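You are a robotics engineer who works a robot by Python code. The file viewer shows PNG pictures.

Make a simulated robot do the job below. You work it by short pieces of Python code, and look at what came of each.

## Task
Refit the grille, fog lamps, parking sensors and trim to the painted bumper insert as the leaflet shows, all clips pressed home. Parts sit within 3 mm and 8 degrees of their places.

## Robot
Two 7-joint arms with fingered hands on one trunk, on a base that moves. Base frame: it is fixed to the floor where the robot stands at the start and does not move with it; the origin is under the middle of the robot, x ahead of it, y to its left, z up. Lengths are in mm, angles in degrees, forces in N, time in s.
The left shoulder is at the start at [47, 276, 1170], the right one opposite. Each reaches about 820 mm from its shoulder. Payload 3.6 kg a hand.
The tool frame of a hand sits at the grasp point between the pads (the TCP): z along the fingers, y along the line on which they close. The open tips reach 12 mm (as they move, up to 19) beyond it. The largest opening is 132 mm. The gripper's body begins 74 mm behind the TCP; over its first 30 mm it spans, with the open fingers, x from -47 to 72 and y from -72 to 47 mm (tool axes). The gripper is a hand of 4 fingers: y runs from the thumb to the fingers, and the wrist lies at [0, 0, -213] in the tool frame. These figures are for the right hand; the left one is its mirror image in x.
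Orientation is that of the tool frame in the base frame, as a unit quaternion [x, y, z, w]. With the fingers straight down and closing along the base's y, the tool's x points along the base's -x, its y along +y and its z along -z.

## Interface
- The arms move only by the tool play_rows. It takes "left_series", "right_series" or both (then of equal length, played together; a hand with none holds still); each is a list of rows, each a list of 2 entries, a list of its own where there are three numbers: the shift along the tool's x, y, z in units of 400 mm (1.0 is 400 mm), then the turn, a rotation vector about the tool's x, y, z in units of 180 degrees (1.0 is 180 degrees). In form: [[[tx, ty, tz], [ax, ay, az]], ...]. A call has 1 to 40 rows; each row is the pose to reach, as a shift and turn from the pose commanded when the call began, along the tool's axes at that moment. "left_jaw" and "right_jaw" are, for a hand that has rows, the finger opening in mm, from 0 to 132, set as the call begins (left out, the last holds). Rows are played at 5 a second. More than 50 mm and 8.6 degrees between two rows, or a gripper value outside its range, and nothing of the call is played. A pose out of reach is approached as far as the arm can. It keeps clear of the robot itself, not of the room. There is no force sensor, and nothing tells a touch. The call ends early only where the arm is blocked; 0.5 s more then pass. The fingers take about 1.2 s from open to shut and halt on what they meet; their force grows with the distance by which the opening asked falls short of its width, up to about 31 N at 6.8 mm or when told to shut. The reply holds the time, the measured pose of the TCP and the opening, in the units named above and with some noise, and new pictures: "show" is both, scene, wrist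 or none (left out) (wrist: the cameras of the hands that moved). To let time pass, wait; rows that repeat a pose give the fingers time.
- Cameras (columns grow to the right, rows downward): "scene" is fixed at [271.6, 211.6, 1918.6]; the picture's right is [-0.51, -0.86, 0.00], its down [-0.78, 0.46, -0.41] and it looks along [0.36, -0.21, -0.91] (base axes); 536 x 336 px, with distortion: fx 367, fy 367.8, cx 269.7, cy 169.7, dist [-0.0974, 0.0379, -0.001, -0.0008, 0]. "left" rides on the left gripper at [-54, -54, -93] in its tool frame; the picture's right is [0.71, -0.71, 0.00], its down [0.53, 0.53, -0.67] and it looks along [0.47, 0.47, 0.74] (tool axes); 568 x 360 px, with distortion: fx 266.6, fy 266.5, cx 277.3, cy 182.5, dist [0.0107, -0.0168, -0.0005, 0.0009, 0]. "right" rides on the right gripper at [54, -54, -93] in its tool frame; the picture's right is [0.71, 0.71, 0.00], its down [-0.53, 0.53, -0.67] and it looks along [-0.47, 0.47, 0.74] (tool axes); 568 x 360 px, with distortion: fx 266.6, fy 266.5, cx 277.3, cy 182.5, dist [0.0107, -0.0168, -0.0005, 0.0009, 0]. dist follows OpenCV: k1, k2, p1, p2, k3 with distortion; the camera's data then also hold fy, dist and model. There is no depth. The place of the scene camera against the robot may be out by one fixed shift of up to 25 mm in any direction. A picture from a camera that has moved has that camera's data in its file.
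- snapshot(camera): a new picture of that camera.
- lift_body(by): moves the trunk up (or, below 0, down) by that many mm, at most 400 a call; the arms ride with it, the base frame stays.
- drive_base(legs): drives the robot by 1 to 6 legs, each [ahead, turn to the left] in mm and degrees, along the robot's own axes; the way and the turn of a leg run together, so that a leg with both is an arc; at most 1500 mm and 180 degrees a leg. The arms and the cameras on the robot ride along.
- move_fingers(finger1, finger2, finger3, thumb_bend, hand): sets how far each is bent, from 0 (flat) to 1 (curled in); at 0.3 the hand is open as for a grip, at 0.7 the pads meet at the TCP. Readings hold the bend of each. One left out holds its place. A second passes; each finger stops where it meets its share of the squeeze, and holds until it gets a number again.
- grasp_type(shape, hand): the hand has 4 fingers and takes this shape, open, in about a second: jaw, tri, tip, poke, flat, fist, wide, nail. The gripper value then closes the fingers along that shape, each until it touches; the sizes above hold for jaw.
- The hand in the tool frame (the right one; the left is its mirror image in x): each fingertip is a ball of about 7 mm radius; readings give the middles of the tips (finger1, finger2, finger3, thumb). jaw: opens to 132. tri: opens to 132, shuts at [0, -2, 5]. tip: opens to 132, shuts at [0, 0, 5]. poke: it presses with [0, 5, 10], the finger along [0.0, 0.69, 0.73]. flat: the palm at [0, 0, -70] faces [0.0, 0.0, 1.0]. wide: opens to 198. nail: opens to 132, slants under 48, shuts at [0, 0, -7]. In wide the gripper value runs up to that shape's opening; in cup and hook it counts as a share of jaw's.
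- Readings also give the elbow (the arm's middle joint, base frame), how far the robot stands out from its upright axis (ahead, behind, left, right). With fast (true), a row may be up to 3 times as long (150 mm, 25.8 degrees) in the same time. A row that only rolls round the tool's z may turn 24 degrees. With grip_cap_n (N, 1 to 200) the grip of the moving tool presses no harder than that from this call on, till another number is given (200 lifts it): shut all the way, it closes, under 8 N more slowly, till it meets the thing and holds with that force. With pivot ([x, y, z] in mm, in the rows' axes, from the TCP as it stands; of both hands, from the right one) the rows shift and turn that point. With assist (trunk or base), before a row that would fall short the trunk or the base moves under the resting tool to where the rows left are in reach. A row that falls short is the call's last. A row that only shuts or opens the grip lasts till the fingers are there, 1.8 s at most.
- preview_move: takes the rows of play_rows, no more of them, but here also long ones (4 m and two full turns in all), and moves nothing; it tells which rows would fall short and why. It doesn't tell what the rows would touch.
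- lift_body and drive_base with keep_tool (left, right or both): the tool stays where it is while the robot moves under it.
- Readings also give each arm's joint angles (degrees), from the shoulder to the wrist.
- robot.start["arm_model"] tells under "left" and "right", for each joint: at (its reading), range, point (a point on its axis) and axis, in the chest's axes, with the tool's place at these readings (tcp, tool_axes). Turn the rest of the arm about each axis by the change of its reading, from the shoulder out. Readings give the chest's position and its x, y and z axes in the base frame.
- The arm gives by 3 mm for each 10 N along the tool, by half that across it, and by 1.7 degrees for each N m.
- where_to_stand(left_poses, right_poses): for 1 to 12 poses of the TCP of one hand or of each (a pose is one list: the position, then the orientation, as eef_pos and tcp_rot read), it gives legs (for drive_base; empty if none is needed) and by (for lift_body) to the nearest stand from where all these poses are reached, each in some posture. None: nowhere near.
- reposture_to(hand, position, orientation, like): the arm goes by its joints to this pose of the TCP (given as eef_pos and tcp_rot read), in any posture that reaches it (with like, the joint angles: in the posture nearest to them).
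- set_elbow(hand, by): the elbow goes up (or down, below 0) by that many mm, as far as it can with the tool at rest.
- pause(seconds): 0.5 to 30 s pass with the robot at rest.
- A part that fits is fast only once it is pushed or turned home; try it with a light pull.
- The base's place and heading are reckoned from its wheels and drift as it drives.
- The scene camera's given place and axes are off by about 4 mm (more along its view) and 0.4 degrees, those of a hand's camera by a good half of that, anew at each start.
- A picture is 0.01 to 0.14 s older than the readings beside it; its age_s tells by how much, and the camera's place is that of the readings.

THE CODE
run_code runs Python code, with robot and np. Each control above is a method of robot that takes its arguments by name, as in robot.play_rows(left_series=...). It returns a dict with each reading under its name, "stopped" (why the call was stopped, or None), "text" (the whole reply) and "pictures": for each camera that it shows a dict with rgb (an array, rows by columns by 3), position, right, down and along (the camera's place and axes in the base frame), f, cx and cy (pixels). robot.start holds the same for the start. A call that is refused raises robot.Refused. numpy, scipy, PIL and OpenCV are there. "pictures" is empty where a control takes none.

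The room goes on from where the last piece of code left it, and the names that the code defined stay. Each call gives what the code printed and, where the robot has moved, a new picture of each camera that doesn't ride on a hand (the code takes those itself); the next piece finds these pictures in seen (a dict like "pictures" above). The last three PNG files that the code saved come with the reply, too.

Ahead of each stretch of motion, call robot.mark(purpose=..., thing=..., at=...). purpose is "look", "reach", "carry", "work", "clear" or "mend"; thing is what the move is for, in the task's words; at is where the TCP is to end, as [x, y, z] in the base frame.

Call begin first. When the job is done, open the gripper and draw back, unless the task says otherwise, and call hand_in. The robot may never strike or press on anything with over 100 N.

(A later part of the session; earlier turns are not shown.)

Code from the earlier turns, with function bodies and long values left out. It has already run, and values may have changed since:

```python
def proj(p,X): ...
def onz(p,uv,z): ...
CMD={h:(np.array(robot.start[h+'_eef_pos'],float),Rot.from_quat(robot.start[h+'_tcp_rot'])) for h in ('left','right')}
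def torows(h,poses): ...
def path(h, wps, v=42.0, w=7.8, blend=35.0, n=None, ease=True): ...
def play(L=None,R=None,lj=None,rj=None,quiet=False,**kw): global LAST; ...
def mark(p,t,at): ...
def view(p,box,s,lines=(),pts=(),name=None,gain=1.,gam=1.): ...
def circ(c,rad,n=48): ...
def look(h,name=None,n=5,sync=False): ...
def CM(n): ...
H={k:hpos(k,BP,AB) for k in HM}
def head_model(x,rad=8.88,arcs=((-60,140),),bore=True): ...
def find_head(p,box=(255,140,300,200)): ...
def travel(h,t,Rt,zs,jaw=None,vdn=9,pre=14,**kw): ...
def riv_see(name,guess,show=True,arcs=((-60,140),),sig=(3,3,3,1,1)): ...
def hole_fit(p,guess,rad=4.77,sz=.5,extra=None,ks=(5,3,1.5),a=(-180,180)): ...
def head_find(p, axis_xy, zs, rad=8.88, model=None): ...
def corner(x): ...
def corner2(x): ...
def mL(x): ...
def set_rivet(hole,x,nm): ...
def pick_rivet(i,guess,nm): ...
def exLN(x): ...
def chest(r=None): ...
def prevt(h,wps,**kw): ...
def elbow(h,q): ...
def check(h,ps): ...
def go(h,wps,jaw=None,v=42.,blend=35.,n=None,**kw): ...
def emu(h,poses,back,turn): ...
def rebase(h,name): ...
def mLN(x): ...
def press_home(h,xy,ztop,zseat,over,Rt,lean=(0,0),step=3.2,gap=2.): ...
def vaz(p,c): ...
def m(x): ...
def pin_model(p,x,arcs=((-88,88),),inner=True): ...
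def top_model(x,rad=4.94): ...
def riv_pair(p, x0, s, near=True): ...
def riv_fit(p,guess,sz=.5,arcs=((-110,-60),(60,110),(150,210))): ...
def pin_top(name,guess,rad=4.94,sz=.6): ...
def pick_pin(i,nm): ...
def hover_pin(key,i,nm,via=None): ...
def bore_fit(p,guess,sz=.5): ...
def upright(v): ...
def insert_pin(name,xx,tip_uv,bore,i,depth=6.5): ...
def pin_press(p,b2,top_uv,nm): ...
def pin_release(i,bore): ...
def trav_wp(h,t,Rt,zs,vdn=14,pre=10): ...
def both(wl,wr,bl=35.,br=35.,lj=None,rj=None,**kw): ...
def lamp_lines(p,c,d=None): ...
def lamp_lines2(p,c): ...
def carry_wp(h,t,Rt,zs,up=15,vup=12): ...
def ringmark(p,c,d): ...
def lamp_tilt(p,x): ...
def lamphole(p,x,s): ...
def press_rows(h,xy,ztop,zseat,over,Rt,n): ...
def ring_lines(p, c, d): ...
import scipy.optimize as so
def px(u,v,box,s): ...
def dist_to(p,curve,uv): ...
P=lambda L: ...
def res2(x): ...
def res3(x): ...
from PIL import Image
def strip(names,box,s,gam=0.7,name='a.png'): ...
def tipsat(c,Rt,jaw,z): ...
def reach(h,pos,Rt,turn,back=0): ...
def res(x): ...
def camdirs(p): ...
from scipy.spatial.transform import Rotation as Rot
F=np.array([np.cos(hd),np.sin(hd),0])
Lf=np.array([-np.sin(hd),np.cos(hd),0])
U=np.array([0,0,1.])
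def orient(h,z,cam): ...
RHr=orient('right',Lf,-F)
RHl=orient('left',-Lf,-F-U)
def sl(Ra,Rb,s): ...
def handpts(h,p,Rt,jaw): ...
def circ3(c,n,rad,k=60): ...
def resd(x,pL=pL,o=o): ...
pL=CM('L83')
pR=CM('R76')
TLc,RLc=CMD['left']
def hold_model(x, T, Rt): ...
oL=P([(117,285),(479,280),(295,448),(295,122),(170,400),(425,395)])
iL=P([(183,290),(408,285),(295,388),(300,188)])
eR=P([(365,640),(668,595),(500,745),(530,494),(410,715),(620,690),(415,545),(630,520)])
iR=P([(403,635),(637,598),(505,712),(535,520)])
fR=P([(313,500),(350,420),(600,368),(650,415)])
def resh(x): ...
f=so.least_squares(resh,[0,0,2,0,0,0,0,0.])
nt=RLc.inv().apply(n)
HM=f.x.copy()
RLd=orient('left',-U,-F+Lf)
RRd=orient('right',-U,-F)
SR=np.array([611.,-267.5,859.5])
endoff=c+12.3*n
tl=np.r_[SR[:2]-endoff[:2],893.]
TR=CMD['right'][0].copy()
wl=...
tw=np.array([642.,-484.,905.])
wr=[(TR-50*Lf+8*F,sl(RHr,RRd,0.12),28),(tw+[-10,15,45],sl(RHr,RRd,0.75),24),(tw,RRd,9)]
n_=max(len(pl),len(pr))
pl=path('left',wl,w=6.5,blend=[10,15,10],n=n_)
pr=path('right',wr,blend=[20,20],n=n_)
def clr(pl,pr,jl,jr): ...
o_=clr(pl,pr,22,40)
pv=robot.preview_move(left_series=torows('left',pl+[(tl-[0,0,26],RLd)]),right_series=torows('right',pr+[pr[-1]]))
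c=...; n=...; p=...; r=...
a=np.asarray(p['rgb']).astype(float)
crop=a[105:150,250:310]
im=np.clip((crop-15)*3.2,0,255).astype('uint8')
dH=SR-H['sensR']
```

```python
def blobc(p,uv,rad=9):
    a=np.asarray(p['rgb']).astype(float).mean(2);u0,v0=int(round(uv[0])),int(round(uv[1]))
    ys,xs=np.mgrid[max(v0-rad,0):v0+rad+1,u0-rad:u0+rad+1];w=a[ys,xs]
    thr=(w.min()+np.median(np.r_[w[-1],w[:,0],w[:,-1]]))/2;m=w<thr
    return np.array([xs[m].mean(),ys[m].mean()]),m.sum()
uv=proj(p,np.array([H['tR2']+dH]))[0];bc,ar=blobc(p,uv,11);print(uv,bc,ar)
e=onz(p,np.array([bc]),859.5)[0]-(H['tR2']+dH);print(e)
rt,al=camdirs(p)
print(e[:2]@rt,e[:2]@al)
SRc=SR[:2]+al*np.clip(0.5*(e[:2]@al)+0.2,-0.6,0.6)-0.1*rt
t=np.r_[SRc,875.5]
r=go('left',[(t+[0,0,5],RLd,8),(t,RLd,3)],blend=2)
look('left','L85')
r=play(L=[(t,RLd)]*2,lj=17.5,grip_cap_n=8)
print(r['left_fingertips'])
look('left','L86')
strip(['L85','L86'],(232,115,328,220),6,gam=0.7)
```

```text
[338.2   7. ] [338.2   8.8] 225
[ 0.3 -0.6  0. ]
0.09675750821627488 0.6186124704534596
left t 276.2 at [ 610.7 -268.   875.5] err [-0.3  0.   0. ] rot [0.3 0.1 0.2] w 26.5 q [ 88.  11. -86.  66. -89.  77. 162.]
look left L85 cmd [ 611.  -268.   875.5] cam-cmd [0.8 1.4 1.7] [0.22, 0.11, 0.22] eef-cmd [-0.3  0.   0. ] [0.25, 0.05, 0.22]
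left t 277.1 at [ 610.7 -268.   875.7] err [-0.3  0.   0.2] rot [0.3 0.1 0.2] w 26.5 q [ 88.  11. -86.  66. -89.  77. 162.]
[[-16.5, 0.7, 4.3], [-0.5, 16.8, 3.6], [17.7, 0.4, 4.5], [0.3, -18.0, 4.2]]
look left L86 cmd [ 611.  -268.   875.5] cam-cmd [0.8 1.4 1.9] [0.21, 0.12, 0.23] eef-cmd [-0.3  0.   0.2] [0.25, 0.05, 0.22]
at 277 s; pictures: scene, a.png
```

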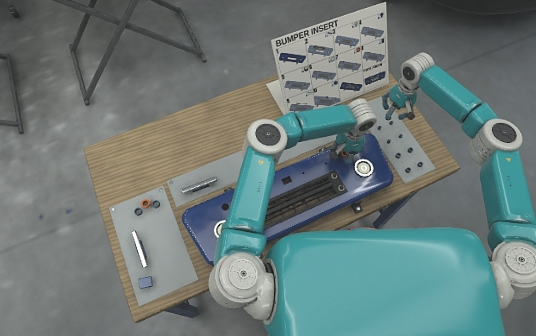

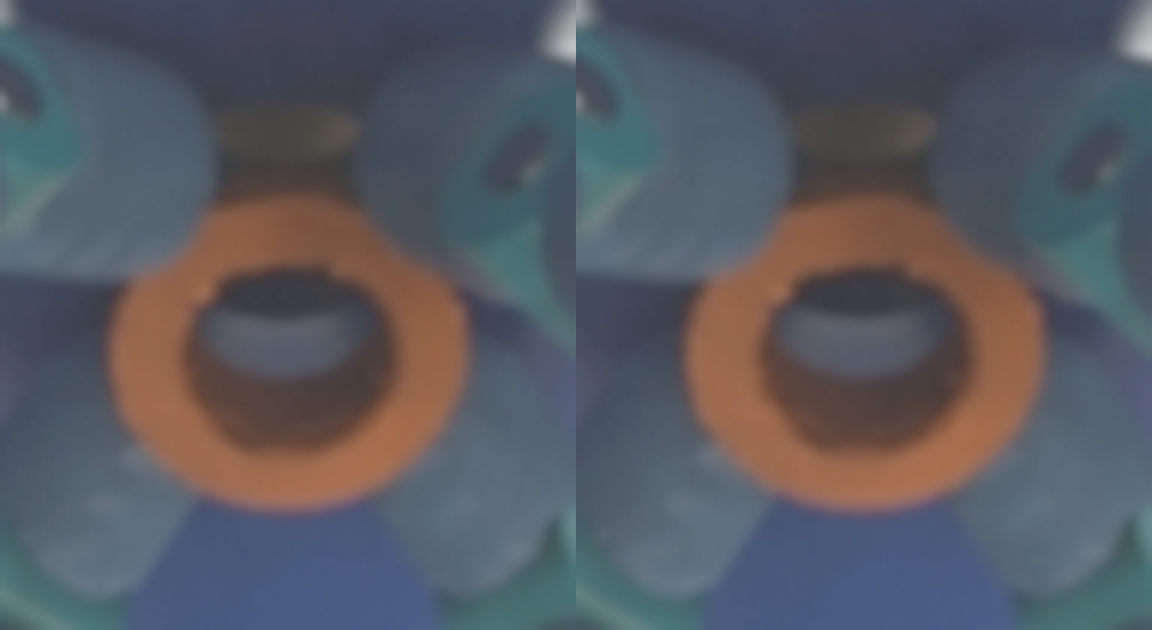

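```python
p84=CM('L84');p=CM('L86');T=CMD['left'][0]
box=(232,115,328,220);s=6
for z in (857,858.5,860):
    a1=onz(p,P([(288,98)]),z)[0];a2=onz(p,P([(284,322)]),z)[0];a3=onz(p84,np.array([(278.1,121.2)]),z)[0]
    print(z,'near',((a1-T)[:2]@al).round(2),'far',((a2-T)[:2]@al).round(2),'lat',((a2-T)[:2]@rt).round(2),((a1-T)[:2]@rt).round(2),'near84',((a3-T)[:2]@al).round(2))
oL=P([(108,350),(470,345),(288,514),(288,194),(160,467),(418,465)])
iL=P([(181,355),(399,350),(288,456),(290,263)])
bL=P([(285,380),(225,362),(345,362)])
def resh(x):
    c,n=hold_model(x,T,RLd)
    return np.r_[dist_to(p,circ3(c,n,14.0,200),oL),dist_to(p,circ3(c,n,8.6,200),iL),dist_to(p,circ3(c+12.3*n,n,8.6,200),bL),(x[0]+0.2)/0.5,(x[1]+0.4)/0.5]
f=so.least_squares(resh,HM[:5]);print(f.x,np.round(f.fun,1))
c,n=hold_model(f.x,T,RLd);e=c+12.3*n
print('face',((c-T)[:2]@al).round(2),((c-T)[:2]@rt).round(2),c[2].round(1),'end',((e-T)[:2]@al).round(2),((e-T)[:2]@rt).round(2),e[2].round(1),'tilt',np.degrees(np.arccos(-n[2])))
view(p,(232,115,328,220),9,[proj(p,l) for l in (circ(np.r_[T[:2],858.5],11.5),circ3(e,n,10.9),circ3(c,n,14.))],name='a.png',gam=0.6)
```

```text
857 near -11.24 far 12.1 lat 0.24 0.47 near84 -9.87
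858.5 near -12.14 far 10.89 lat 0.24 0.46 near84 -10.7
860 near -13.04 far 9.68 lat 0.23 0.45 near84 -11.53
[ 0.2 -0.5 -1.8 -8.   7.1] [ 0.5  0.3 -0.1  0.   0.2  0.1  0.8  0.3  0.2  0.2 -0.1 -0.   0.1  0.8 -0.3]
face -0.25 0.5 877.3 end 2.02 0.37 865.2 tilt 10.661857142205989
at 277 s; pictures: a.png
```

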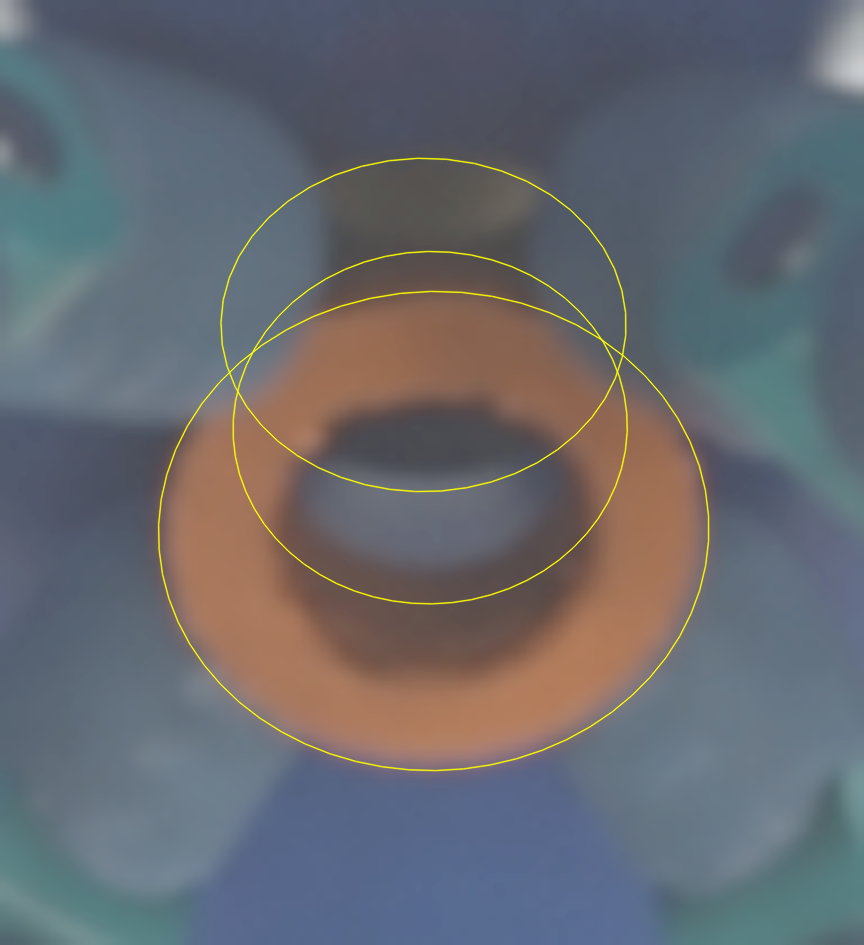

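```python
t=np.r_[T[:2]-2.2*al,872.3]
r=play(L=[(np.r_[t[:2],874.5],RLd),(t,RLd)])
look('left','L87')
strip(['L86','L87'],(232,115,328,220),6,gam=0.6)
print(r['left_fingertips'])
```

```text
left t 278.1 at [ 611.1 -266.4  872.7] err [ 0.6 -0.5  0.4] rot [0.3 0.1 0.2] w 26.5 q [ 88.  12. -86.  66. -89.  77. 162.]
look left L87 cmd [ 610.5 -265.9  872.3] cam-cmd [1.3 0.2 1.2] [0.12, 0.02, 0.26] eef-cmd [ 0.6 -0.5  0.4] [0.25, 0.05, 0.22]
[[-16.5, 0.7, 4.3], [-0.5, 16.8, 3.6], [17.7, 0.4, 4.5], [0.3, -16.7, 4.0]]
at 278 s; pictures: scene, a.png
```

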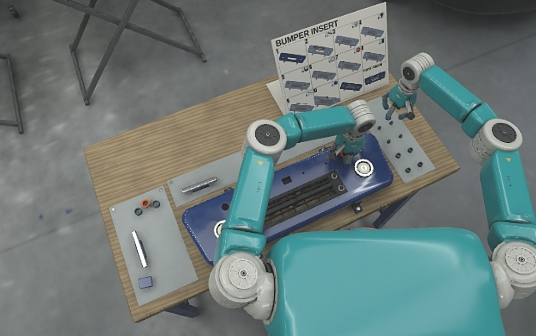

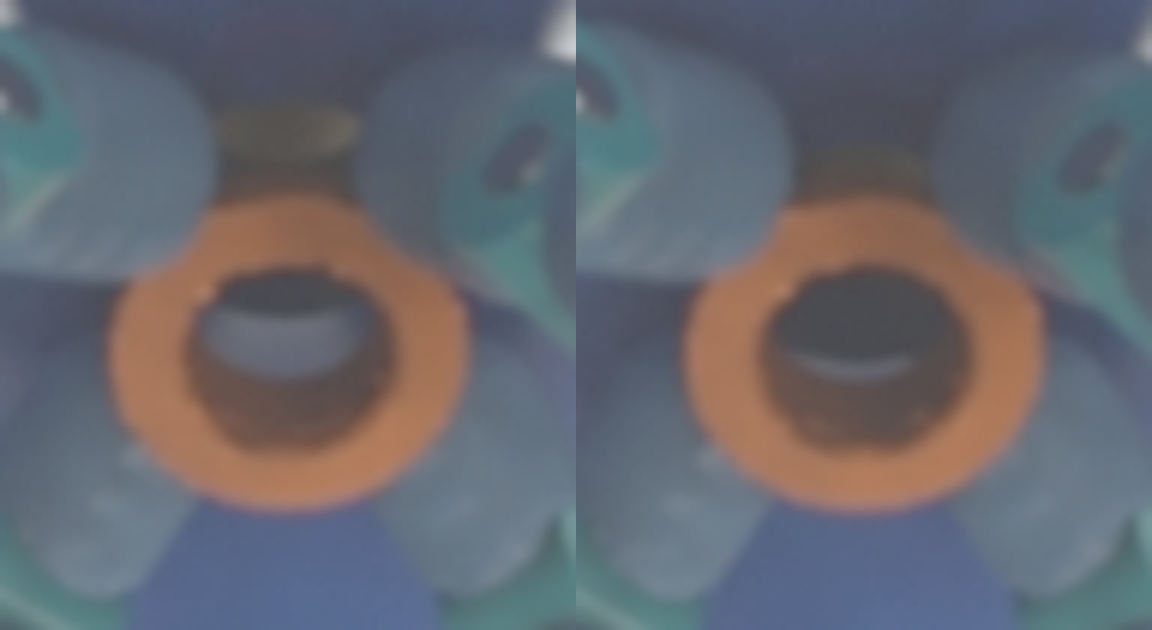

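```python
p=CM('L87');T=CMD['left'][0]
box=(232,115,328,220);s=6
for z in (857,858,859,860):
    a1=onz(p,P([(286,143)]),z)[0];a2=onz(p,P([(281,366)]),z)[0]
    print(z,'near',((a1-T)[:2]@al).round(2),'far',((a2-T)[:2]@al).round(2),'lat',((a2-T)[:2]@rt).round(2))
# height of the paint from the lamp ring mark seen in L84 and L87 and earlier pictures
for n in ('L84','L86','L87'):
    view(CM(n),(70,80,210,230),4,[proj(CM(n),circ(np.array([540.2,-289.8,870.3]),9.3)),proj(CM(n),circ(np.array([540.2,-289.8,871]),29.6))],name=n+'.png',gam=0.8)
Image.fromarray(np.hstack([np.asarray(Image.open(n+'.png').convert('RGB')) for n in ('L84','L87')])).save('a.png')
```

```text
857 near -9.01 far 14.64 lat -0.03
858 near -9.64 far 13.78 lat -0.03
859 near -10.28 far 12.93 lat -0.03
860 near -10.92 far 12.08 lat -0.04
at 278 s; pictures: L86.png, L87.png, a.png
```

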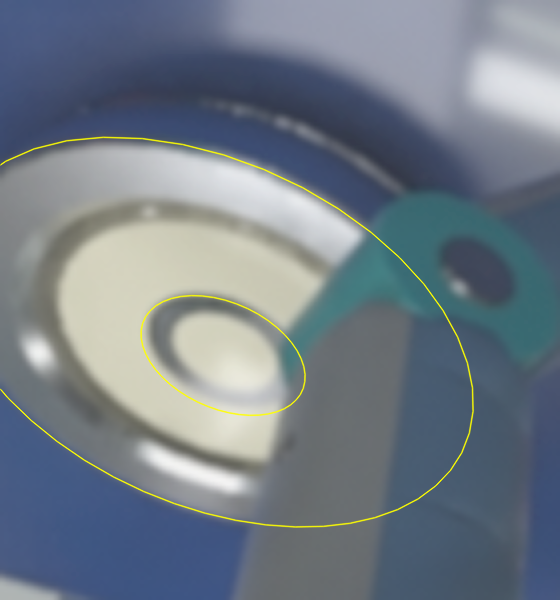

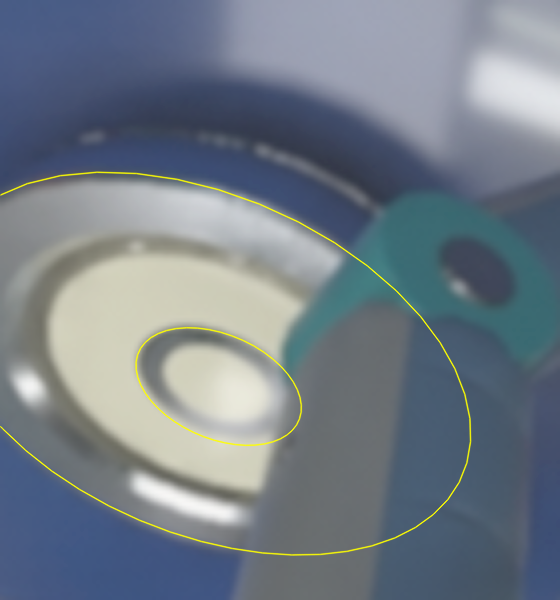

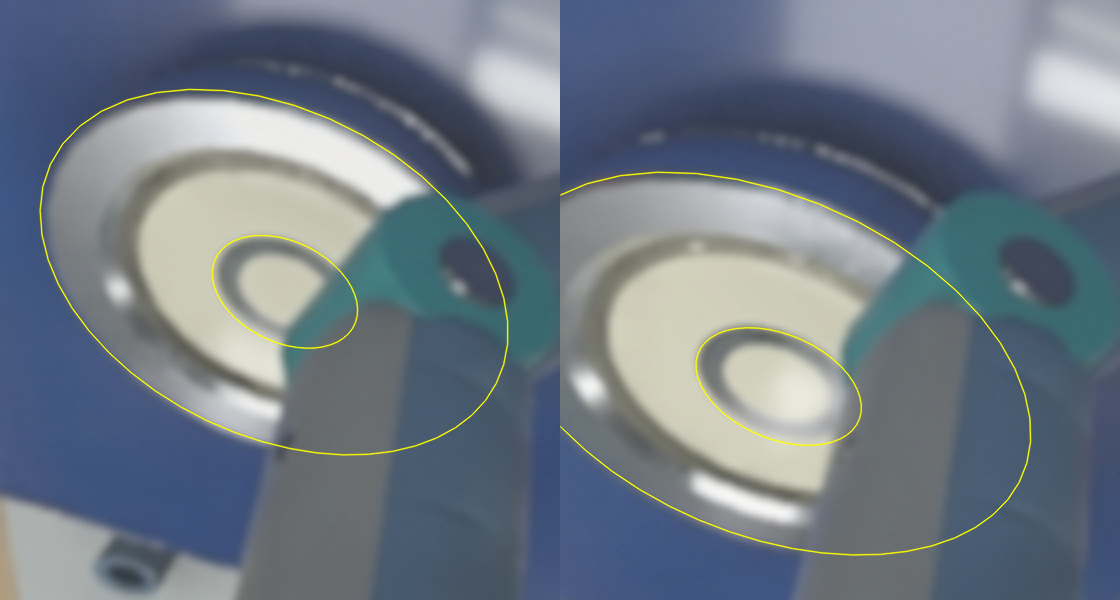

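```python
r=play(L=[(T,RLd)]*2,lj=27.5)
look('left','L88')
strip(['L87','L88'],(232,115,328,220),6,gam=0.6)
print(r['left_fingertips'])
```

```text
left t 278.9 at [ 611.  -266.5  872.8] err [ 0.5 -0.6  0.5] rot [0.3 0.1 0.2] w 27.1 q [ 88.  12. -86.  66. -89.  77. 162.]
look left L88 cmd [ 610.5 -265.9  872.3] cam-cmd [1.2 0.1 1.4] [0.09, 0.01, 0.25] eef-cmd [ 0.5 -0.6  0.5] [0.25, 0.05, 0.22]
[[-17.8, 0.1, 3.8], [0.2, 18.3, 4.8], [18.9, -0.5, 4.8], [-0.9, -19.3, 4.0]]
at 279 s; pictures: scene, a.png
```

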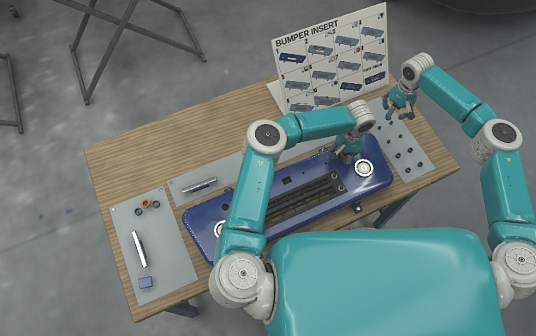

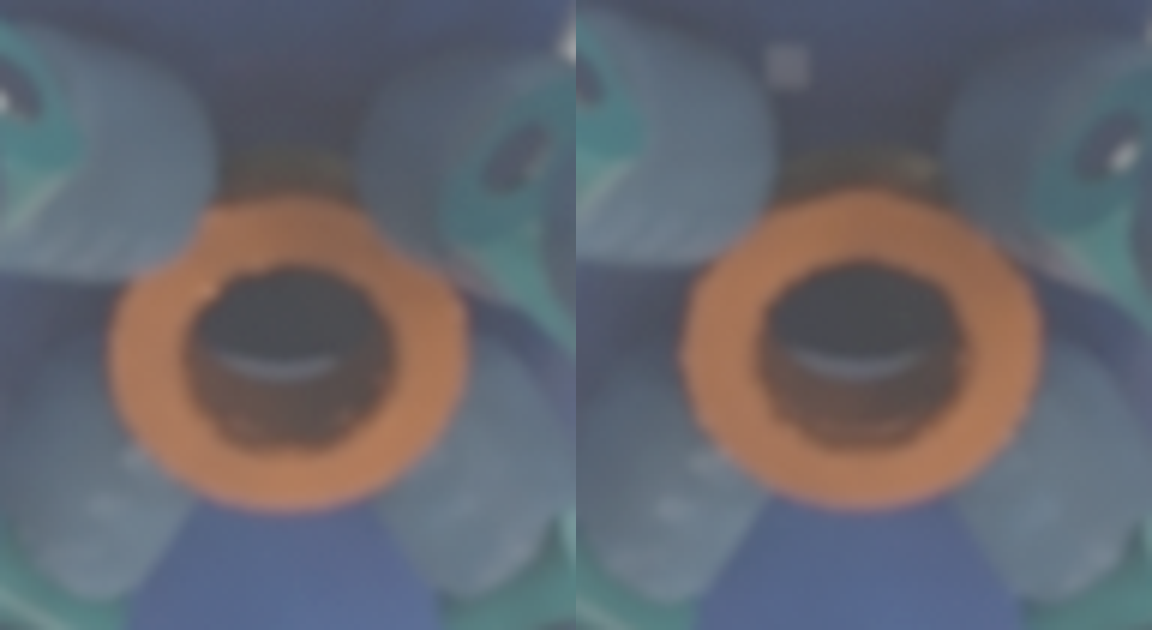

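```python
r=play(L=[(T+[0,0,0.3],RLd)]*2,lj=37)
look('left','L89')
strip(['L88','L89'],(232,115,328,220),6,gam=0.6)
print(r['left_fingertips'])
```

```text
left t 280.1 at [ 610.1 -265.5  872.2] err [-0.4  0.4 -0.4] rot [0.3 0.1 0.2] w 37.6 q [ 88.  12. -86.  66. -89.  77. 162.]
look left L89 cmd [ 610.5 -265.9  872.6] cam-cmd [-0.3 -0.6  1.9] [0.2, 0.05, 0.15] eef-cmd [-0.4  0.4 -0.4] [0.25, 0.05, 0.22]
[[-24.3, 0.6, 4.8], [0.0, 24.4, 4.5], [24.9, 0.2, 4.9], [-0.2, -24.6, 4.8]]
at 280 s; pictures: scene, a.png
```

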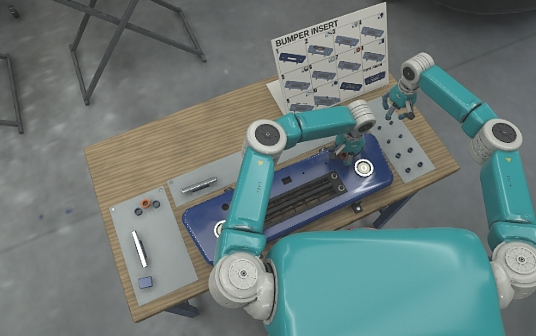

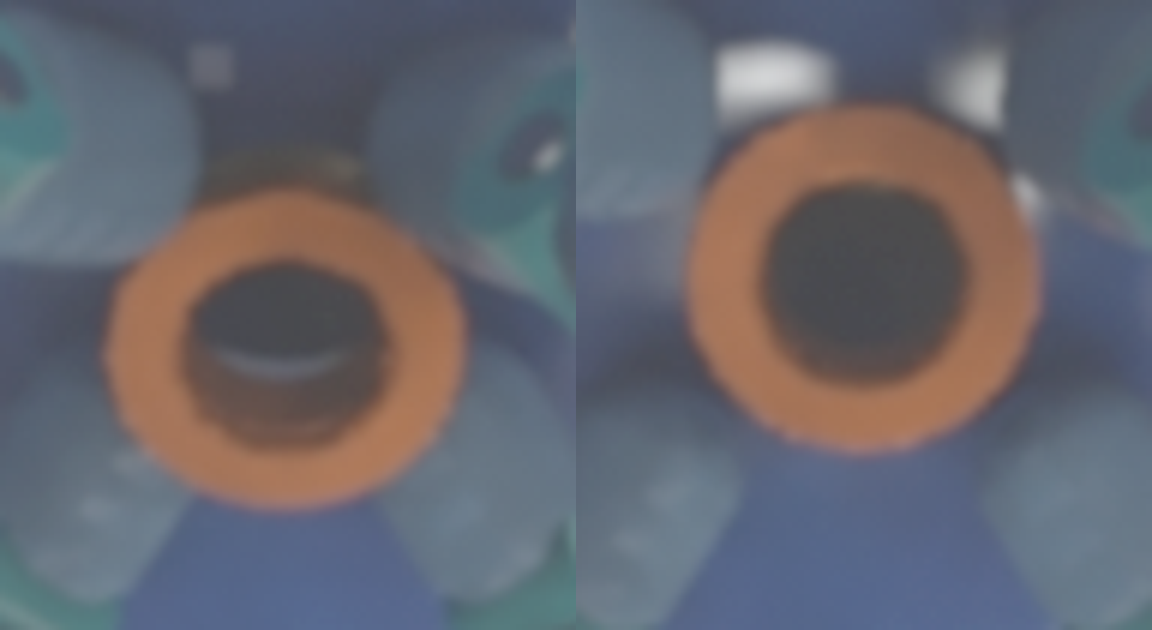

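```python
p=CM('L89');T=CMD['left'][0]
box=(232,115,328,220);s=6
oL=P([(111,278),(466,275),(290,456),(290,103),(165,405),(412,403),(165,155),(415,152)])
iL=P([(182,280),(394,280),(288,388),(290,178)])
HC=np.r_[T[:2]+0.7*al,859.8]
def wm(x):
    c=HC+np.r_[x[0]*al+x[1]*rt,x[2]]
    ta,tr_=np.radians(x[3:5]); n=np.r_[np.tan(ta)*al+np.tan(tr_)*rt,-1.];return c,n/np.linalg.norm(n)
for z0 in (7,9,11):
    def resh(x):
        c,n=wm(x)
        return np.r_[dist_to(p,circ3(c,n,14.0,200),oL),dist_to(p,circ3(c,n,8.5,200),iL),(x[2]-z0)/0.2]
    f=so.least_squares(resh,[0,0,z0,25,0.]);print(f.x,np.round(f.fun,1))
    c,n=wm(f.x);u=np.r_[al,0];u=u-n*(u@n);u/=np.linalg.norm(u)
    for nm,q in (('flange near under',c+2*n-14.1*u),('toe',c+12.3*n-10.9*u),('heel',c+12.3*n+10.9*u),('flange far top',c+14.1*u)):
        print('  ',nm,((q-HC)[:2]@al).round(1),(q-HC)[2].round(1))
view(p,(232,105,328,220),8,[],name='a.png',gam=0.45)
```

```text
[-2.7  0.6  7.  29.  -2.7] [-0.2 -0.2 -0.2 -0.1  0.1  0.1  0.  -0.4  0.   0.4  0.1  0.4  0. ]
   flange near under -14.1 -1.6
   toe -6.3 -9.0
   heel 12.8 1.5
   flange far top 9.6 13.8
[-4.1  0.6  9.  23.4 -7.1] [ 0.3  0.2 -0.3 -0.1  0.6 -0.2 -0.1  0.1  0.2  0.7  0.2  0.2 -0.1]
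   flange near under -16.3 1.6
   toe -9.3 -6.5
   heel 10.8 2.0
   flange far top 8.9 14.5
[ -5.5   0.7  11.   19.9 -10.8] [ 0.6  0.4 -0.2 -0.   1.2 -0.4 -0.2  0.7  0.2  0.9  0.4  0.2 -0.2]
   flange near under -18.1 4.5
   toe -11.7 -4.0
   heel 8.9 3.2
   flange far top 7.8 15.6
at 280 s; pictures: a.png
```

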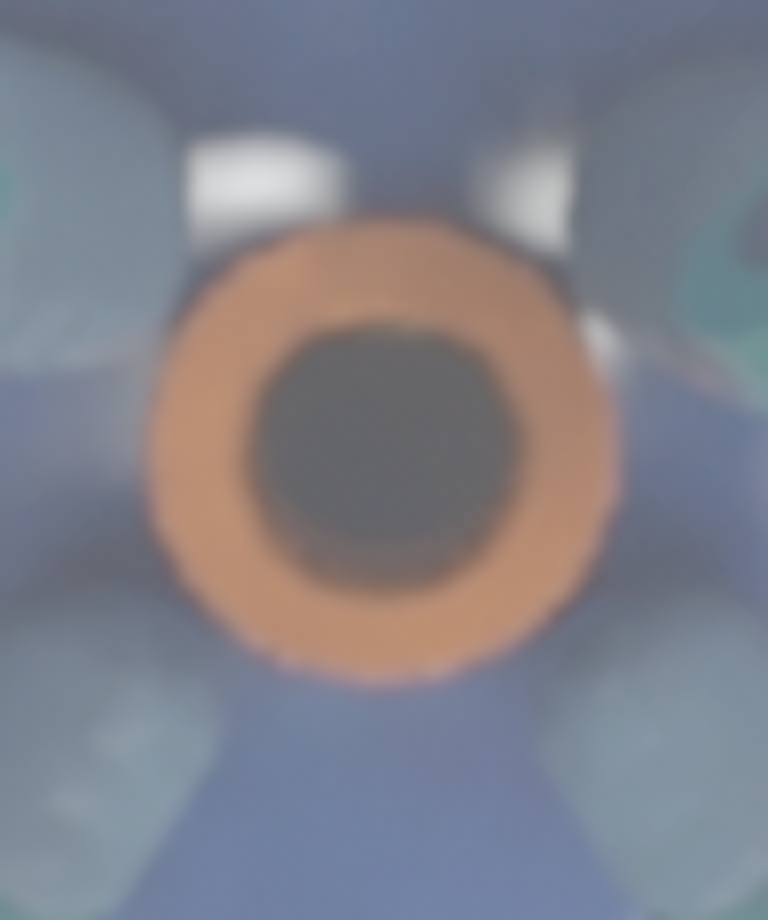

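```python
al3=np.r_[al,0];rt3=np.r_[rt,0]
Ry=orient('left',-U,Lf)
print(Ry.apply([1,0,0])@al3,Ry.apply([0,1,0])@rt3)
def Rtilt(th): return Rot.from_rotvec(np.cross(-U,al3)*np.radians(th))*Ry
print(Rtilt(13).apply([0,0,1])@al3)
Pn=HC+np.r_[-2.9*al+0.6*rt,7.3]
def tcp_for(pt,Rt,zt=5.0): return np.array(pt)-Rt.apply([0,0,zt])
t=tcp_for(Pn,Rtilt(10))+[0,0,30]
mark('mend','sensor holder',tcp_for(Pn,Rtilt(10)))
r=go('left',[(T+[0,0,10],RLd,8),(t,Rtilt(10),8)],blend=3)
r=robot.grasp_type(shape='tip',hand='left');LAST=r
print(r['left_fingertips'],r['left_width'],r['left_bend'],r['stopped'])
look('left','L90')
p90=CM('L90')
view(p90,(0,0,568,360),2,[],name='b.png',gam=0.7)
view(p90,(225,70,335,190),8,[],name='a.png',gam=0.6)
```

```text
0.9999936941844232 -0.9999988006817985
0.22495105434386506
left t 282.3 at [ 610.4 -262.1  901.9] err [ 0.2  0.7 -0.1] rot [ 0.1  0.1 -0.3] w 37.5 q [ 89.  20. -85.  82. -95.  70. 126.]
[[-93.1, 0.3, -6.8], [-0.4, 71.7, 5.9], [88.0, 0.0, -3.0], [0.8, -71.8, 5.8]] 131.3 [0.09, 0.3, 0.15, 0.31] None
look left L90 cmd [ 610.2 -262.8  902. ] cam-cmd [0.6 1.1 1.9] [0.15, 0.07, -0.07] eef-cmd [0.2 0.2 0.4] [0.25, 0.12, -0.2]
at 283 s; pictures: scene, b.png, a.png
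```

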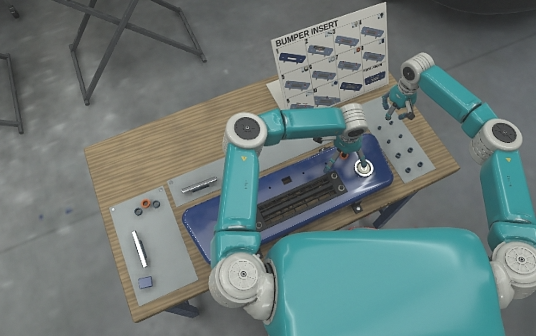

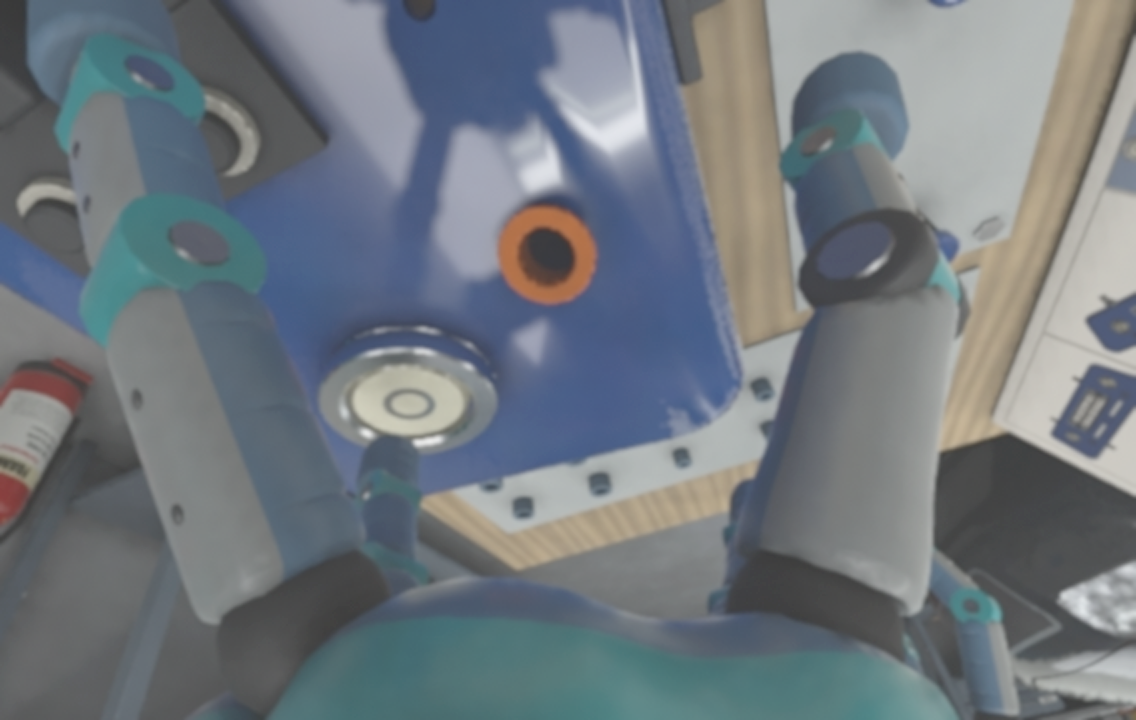

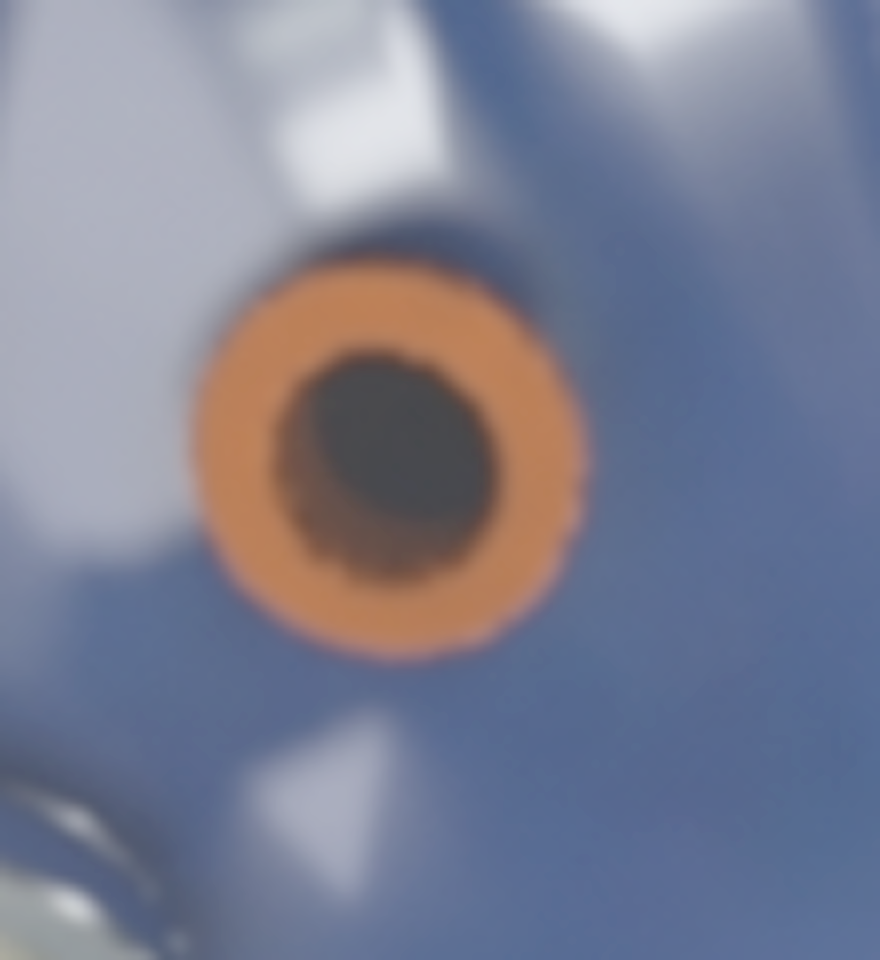

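```python
p89=CM('L89')
box=(225,70,335,190);s=8
o2=P([(192,440),(591,470),(378,257),(402,662),(245,600),(537,598),(245,305),(535,320)])
i2=P([(274,455),(501,470),(378,347),(392,588),(310,550),(470,550),(305,378),(465,385)])
b2=P([(312,420),(350,490),(420,522)])
def resh(x):
    c,n=wm(x); d=np.r_[x[5:7],0]
    return np.r_[dist_to(p89,circ3(c,n,14.0,200),oL),dist_to(p89,circ3(c,n,8.5,200),iL),
      dist_to(p90,circ3(c+d,n,14.0,200),o2),dist_to(p90,circ3(c+d,n,8.3,200),i2),0.5*dist_to(p90,circ3(c+d+12.3*n,n,8.5,200),b2),x[5:7]/0.6]
f=so.least_squares(resh,[-3,0.6,8,26,0,0,0.]);print(f.x,np.round(f.fun,1))
c,n=wm(f.x);u=al3-n*(al3@n);u/=np.linalg.norm(u)
for nm,q in (('flange near under',c+2*n-14.1*u),('toe',c+12.3*n-10.9*u),('heel',c+12.3*n+10.9*u),('flange far top',c+14.1*u)):
    print('  ',nm,((q-HC)[:2]@al).round(1),(q-HC)[2].round(1))
HX=f.x.copy()
r=robot.move_fingers(hand='left',finger1=0.,finger3=0.,finger2=0.575,thumb_bend=0.575);LAST=r
print(r['left_fingertips'],r['left_width'],r['left_bend'],r['stopped'])
```

```text
[-2.9  0.6  7.3 28.3 -3.   0.3 -0.4] [-0.1 -0.1 -0.1 -0.2  0.2  0.2 -0.1 -0.5  0.   0.4  0.2  0.3  0.3 -0.5 -0.1 -0.4 -1.   0.2 -0.6 -1.   0.7  0.4  0.2 -0.7 -0.   0.2  0.4  0.4  0.3  0.7  0.8
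  0.5 -0.7]
   flange near under -14.3 -1.1
   toe -6.6 -8.7
   heel 12.6 1.6
   flange far top 9.6 14.0
[[-98.4, 0.3, -12.1], [-0.7, 56.2, 10.1], [99.1, -0.3, -12.1], [0.0, -52.0, 10.6]] 98.5 [0.0, 0.39, 0.0, 0.33] None
at 284 s; pictures: scene
```

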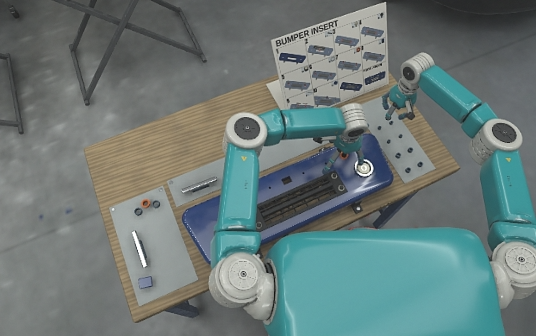

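```python
r=robot.snapshot(camera='left')
print({k:r[k] for k in r if k.startswith('left_') or k=='t'})
look('left','L91')
view(CM('L91'),(0,0,568,360),2,[],name='b.png',gam=0.7)
```

```text
{}
look left L91 cmd [ 610.2 -262.8  902. ] cam-cmd [0.6 1.1 1.8] [0.15, 0.07, -0.07] eef-cmd [0.2 0.2 0.3] [0.25, 0.12, -0.2]
at 284 s; pictures: b.png
```

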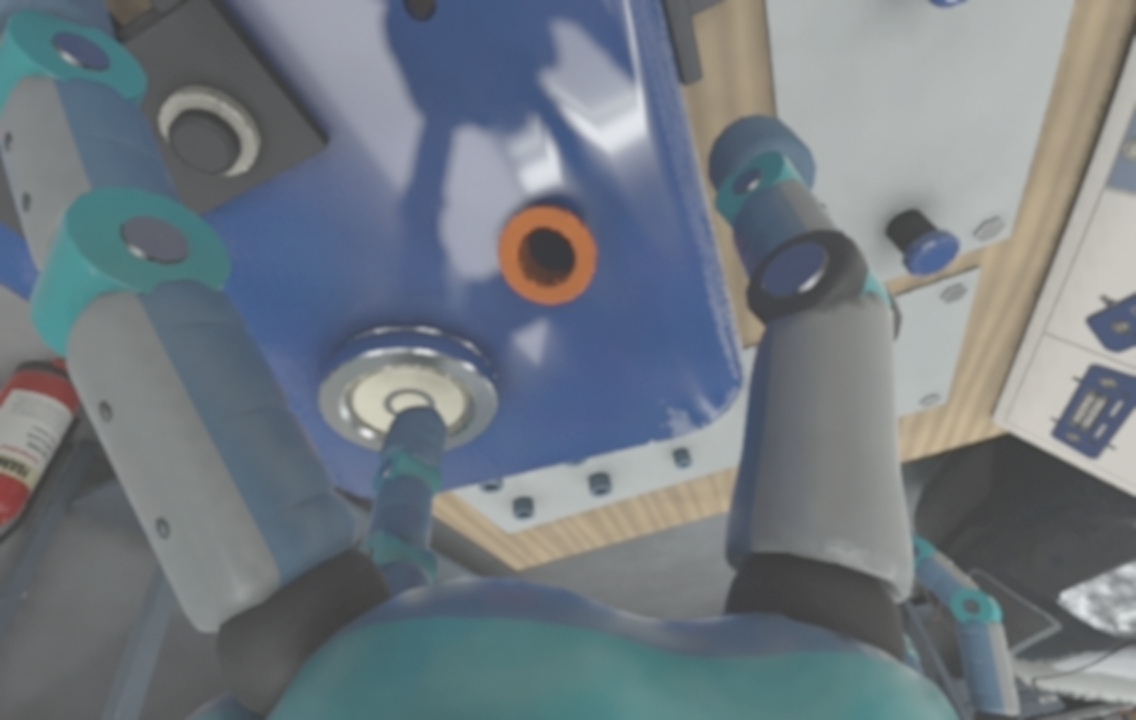

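```python
c,n=wm(HX); Pn=c+np.r_[HX[5:7],0]+1.0*n
print(Pn,Pn-HC)
t=tcp_for(Pn,Rtilt(5))+[0,0,25]
r=play(L=[(t+[0,0,2],Rtilt(7.5)),(t,Rtilt(5))])
print(r['left_fingertips'],r['left_width'],r['left_bend'],r['left_shape'])
```

```text
[ 610.8 -264.5  866.2] [0.2 2.  6.4]
left t 285.4 at [ 610.7 -263.6  895.7] err [-0.   0.5 -0.5] rot [-0.1  0.  -0.1] w 94.5 q [ 90.  17. -85.  75. -91.  73. 122.]
[[-98.4, 0.3, -12.1], [0.1, 45.0, 10.8], [99.1, -0.3, -12.1], [-0.1, -42.1, 10.6]] 94.5 [0.0, 0.46, 0.0, 0.58] fingers
at 285 s; pictures: scene
```

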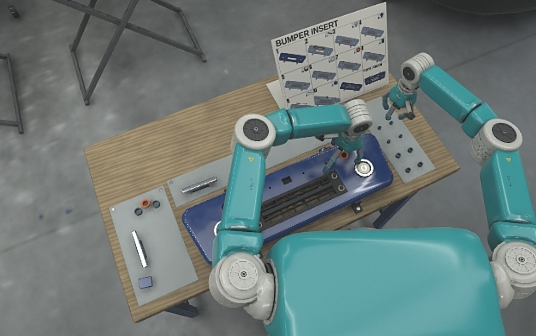

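```python
r=robot.move_fingers(hand='left',finger2=0.58,thumb_bend=0.58);LAST=r
print(r['left_fingertips'],r['left_width'],r['left_bend'],r['stopped'])
print(r['text'][:420])
```

```text
[[-98.4, 0.3, -12.1], [0.1, 38.7, 9.5], [99.1, -0.3, -12.1], [0.1, -28.9, 6.4]] 89.0 [0.0, 0.49, 0.0, 0.57] None
t: 286.7
left_eef_pos: [611.0, -263.6, 895.8]
left_tcp_rot: [0.795, -0.604, 0.036, 0.027]
left_width: 89.0
left_shape: fingers
left_bend: [0.0, 0.49, 0.0, 0.57]
left_fingertips: [[-98.4, 0.3, -12.1], [0.1, 38.7, 9.5], [99.1, -0.3, -12.1], [0.1, -28.9, 6.4]]
left_joint angles: [89.7, 16.9, -85.1, 75.4, -91.4, 73.4, 121.7]
left_elbow: [649.3, 35.1, 1171.8]
right_eef_pos: [643.1, -484.8, 903.9]
right_tcp_rot: [0.603, 0.
at 287 s; pictures: scene
```

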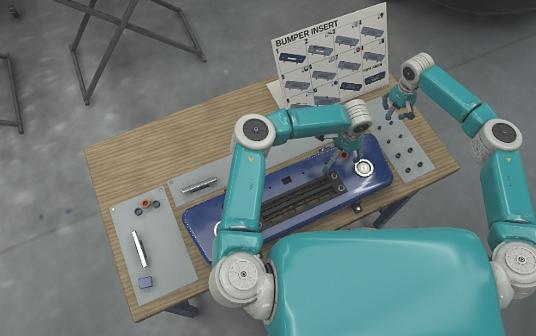

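```python
t=tcp_for(Pn,Rtilt(4))+[0,0,18]
r=play(L=[(t+[0,0,7],Rtilt(5)),(t+[0,0,6],Rtilt(4.5)),(t+[0,0,3],Rtilt(4)),(t,Rtilt(4))],lj=38,grip_cap_n=12)
print(r['left_fingertips'],r['left_width'],r['left_bend'],r['left_shape'])
look('left','L92')
p=CM('L92')
view(p,(0,0,568,360),2,[proj(p,circ3(c+np.r_[HX[5:7],0],n,14.))],name='b.png',gam=0.7)
```

```text
left t 288.1 at [ 610.7 -264.   889. ] err [-0.   0.2 -0.2] rot [-0.2  0.1  0. ] w 38.0 q [ 89.  16. -85.  74. -91.  74. 121.]
[[-96.2, 0.3, -9.6], [-0.1, 26.0, 4.7], [96.1, 0.8, -9.6], [-0.1, -26.6, 5.7]] 38.0 [0.05, 0.59, 0.05, 0.59] tip
look left L92 cmd [ 610.7 -264.2  889.2] cam-cmd [ 0.   0.7 -0.1] [-0.11, 0.08, -0.01] eef-cmd [-0.   0.2 -0.2] [-0.18, 0.1, 0.01]
at 288 s; pictures: scene, b.png
```

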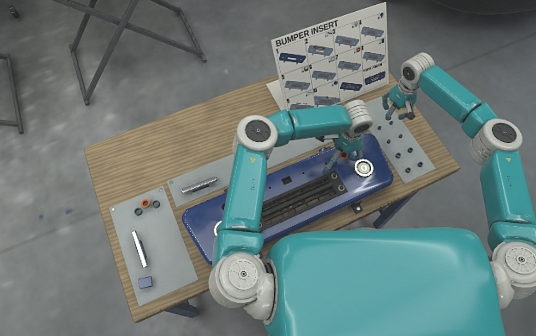

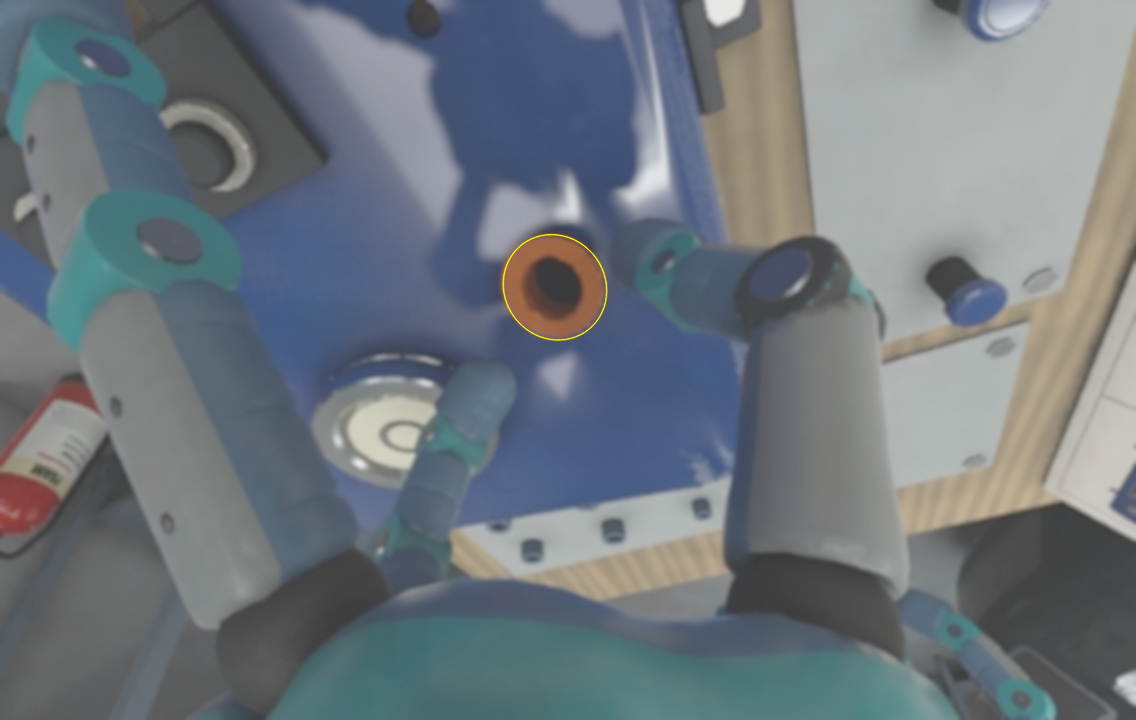

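```python
c,n=wm(HX); c=c+np.r_[HX[5:7],0]*0.7
Pn=c-0.2*n; Pn[2]=859.8+7.5
R5=Rtilt(5)
t=tcp_for(Pn,R5)+0.3*R5.apply([0,1,0])
print(t)
r=go('left',[(t+[0,0,5],R5,8),(t,R5,3)],jaw=35,blend=2)
look('left','L93')
r=play(L=[(t,R5)]*2,lj=23,grip_cap_n=8)
print(r['left_fingertips'])
look('left','L94')
strip(['L93','L94'],(228,110,328,215),6,gam=0.6)
```

```text
[ 610.2 -263.5  872.3]
left t 290.1 at [ 609.7 -263.4  872.8] err [-0.5  0.1  0.5] rot [0.2 0.2 0. ] w 35.3 q [ 88.  15. -86.  74. -93.  72. 121.]
look left L93 cmd [ 610.2 -263.5  872.3] cam-cmd [-0.2 -0.1  2. ] [0.17, 0.21, 0.03] eef-cmd [-0.5  0.1  0.5] [0.23, 0.21, 0.01]
left t 291.0 at [ 609.9 -263.3  871.8] err [-0.3  0.2 -0.5] rot [0.3 0.1 0. ] w 27.2 q [ 88.  15. -86.  74. -93.  72. 121.]
[[-92.3, 0.3, -3.9], [0.0, 18.4, 3.4], [93.2, 0.3, -6.6], [-0.4, -18.3, 3.8]]
look left L94 cmd [ 610.2 -263.5  872.3] cam-cmd [-0.2  0.4  1.4] [0.28, 0.21, 0.04] eef-cmd [-0.3  0.2 -0.5] [0.32, 0.14, 0.02]
at 291 s; pictures: scene, a.png
```

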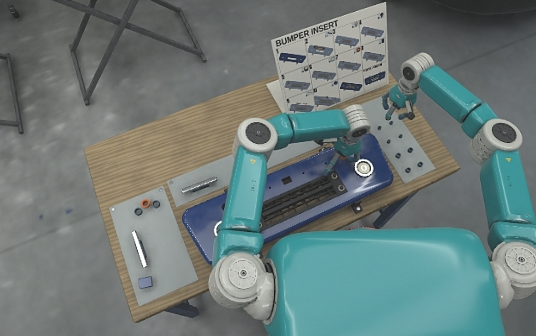

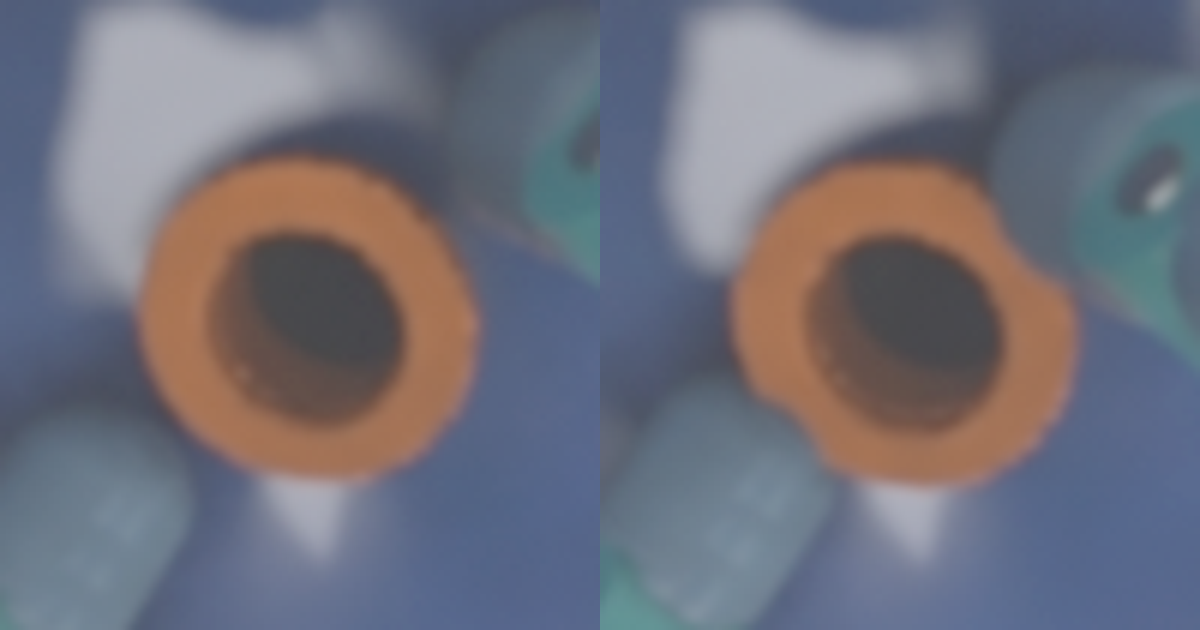

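```python
R0_=Rtilt(0)
P1=Pn+[0,0,11]
rows=[(tcp_for(Pn+np.r_[-0.6*al,2.5],Rtilt(3.5)),Rtilt(3.5)),(tcp_for(Pn+np.r_[-1.6*al,6.5],Rtilt(1.5)),Rtilt(1.5)),(tcp_for(Pn+np.r_[-2.6*al,10.5],R0_),R0_)]
r=play(L=rows)
print(r['left_fingertips'])
look('left','L95')
strip(['L94','L95'],(228,100,328,215),6,gam=0.6)
```

```text
left t 292.1 at [ 609.1 -260.2  881.7] err [-0.8  1.1 -1.1] rot [-0.2 -0.1  0.1] w 23.2 q [ 89.  13. -86.  69. -89.  77. 118.]
[[-80.7, -0.2, 2.0], [0.0, 12.8, 3.1], [79.6, 0.1, 3.6], [-0.1, -15.1, 3.6]]
look left L95 cmd [ 609.9 -261.3  882.8] cam-cmd [0.5 0.4 0.6] [-0.18, -0.09, -0.04] eef-cmd [-0.8  1.1 -1.1] [-0.23, -0.11, 0.09]
at 292 s; pictures: scene, a.png
```

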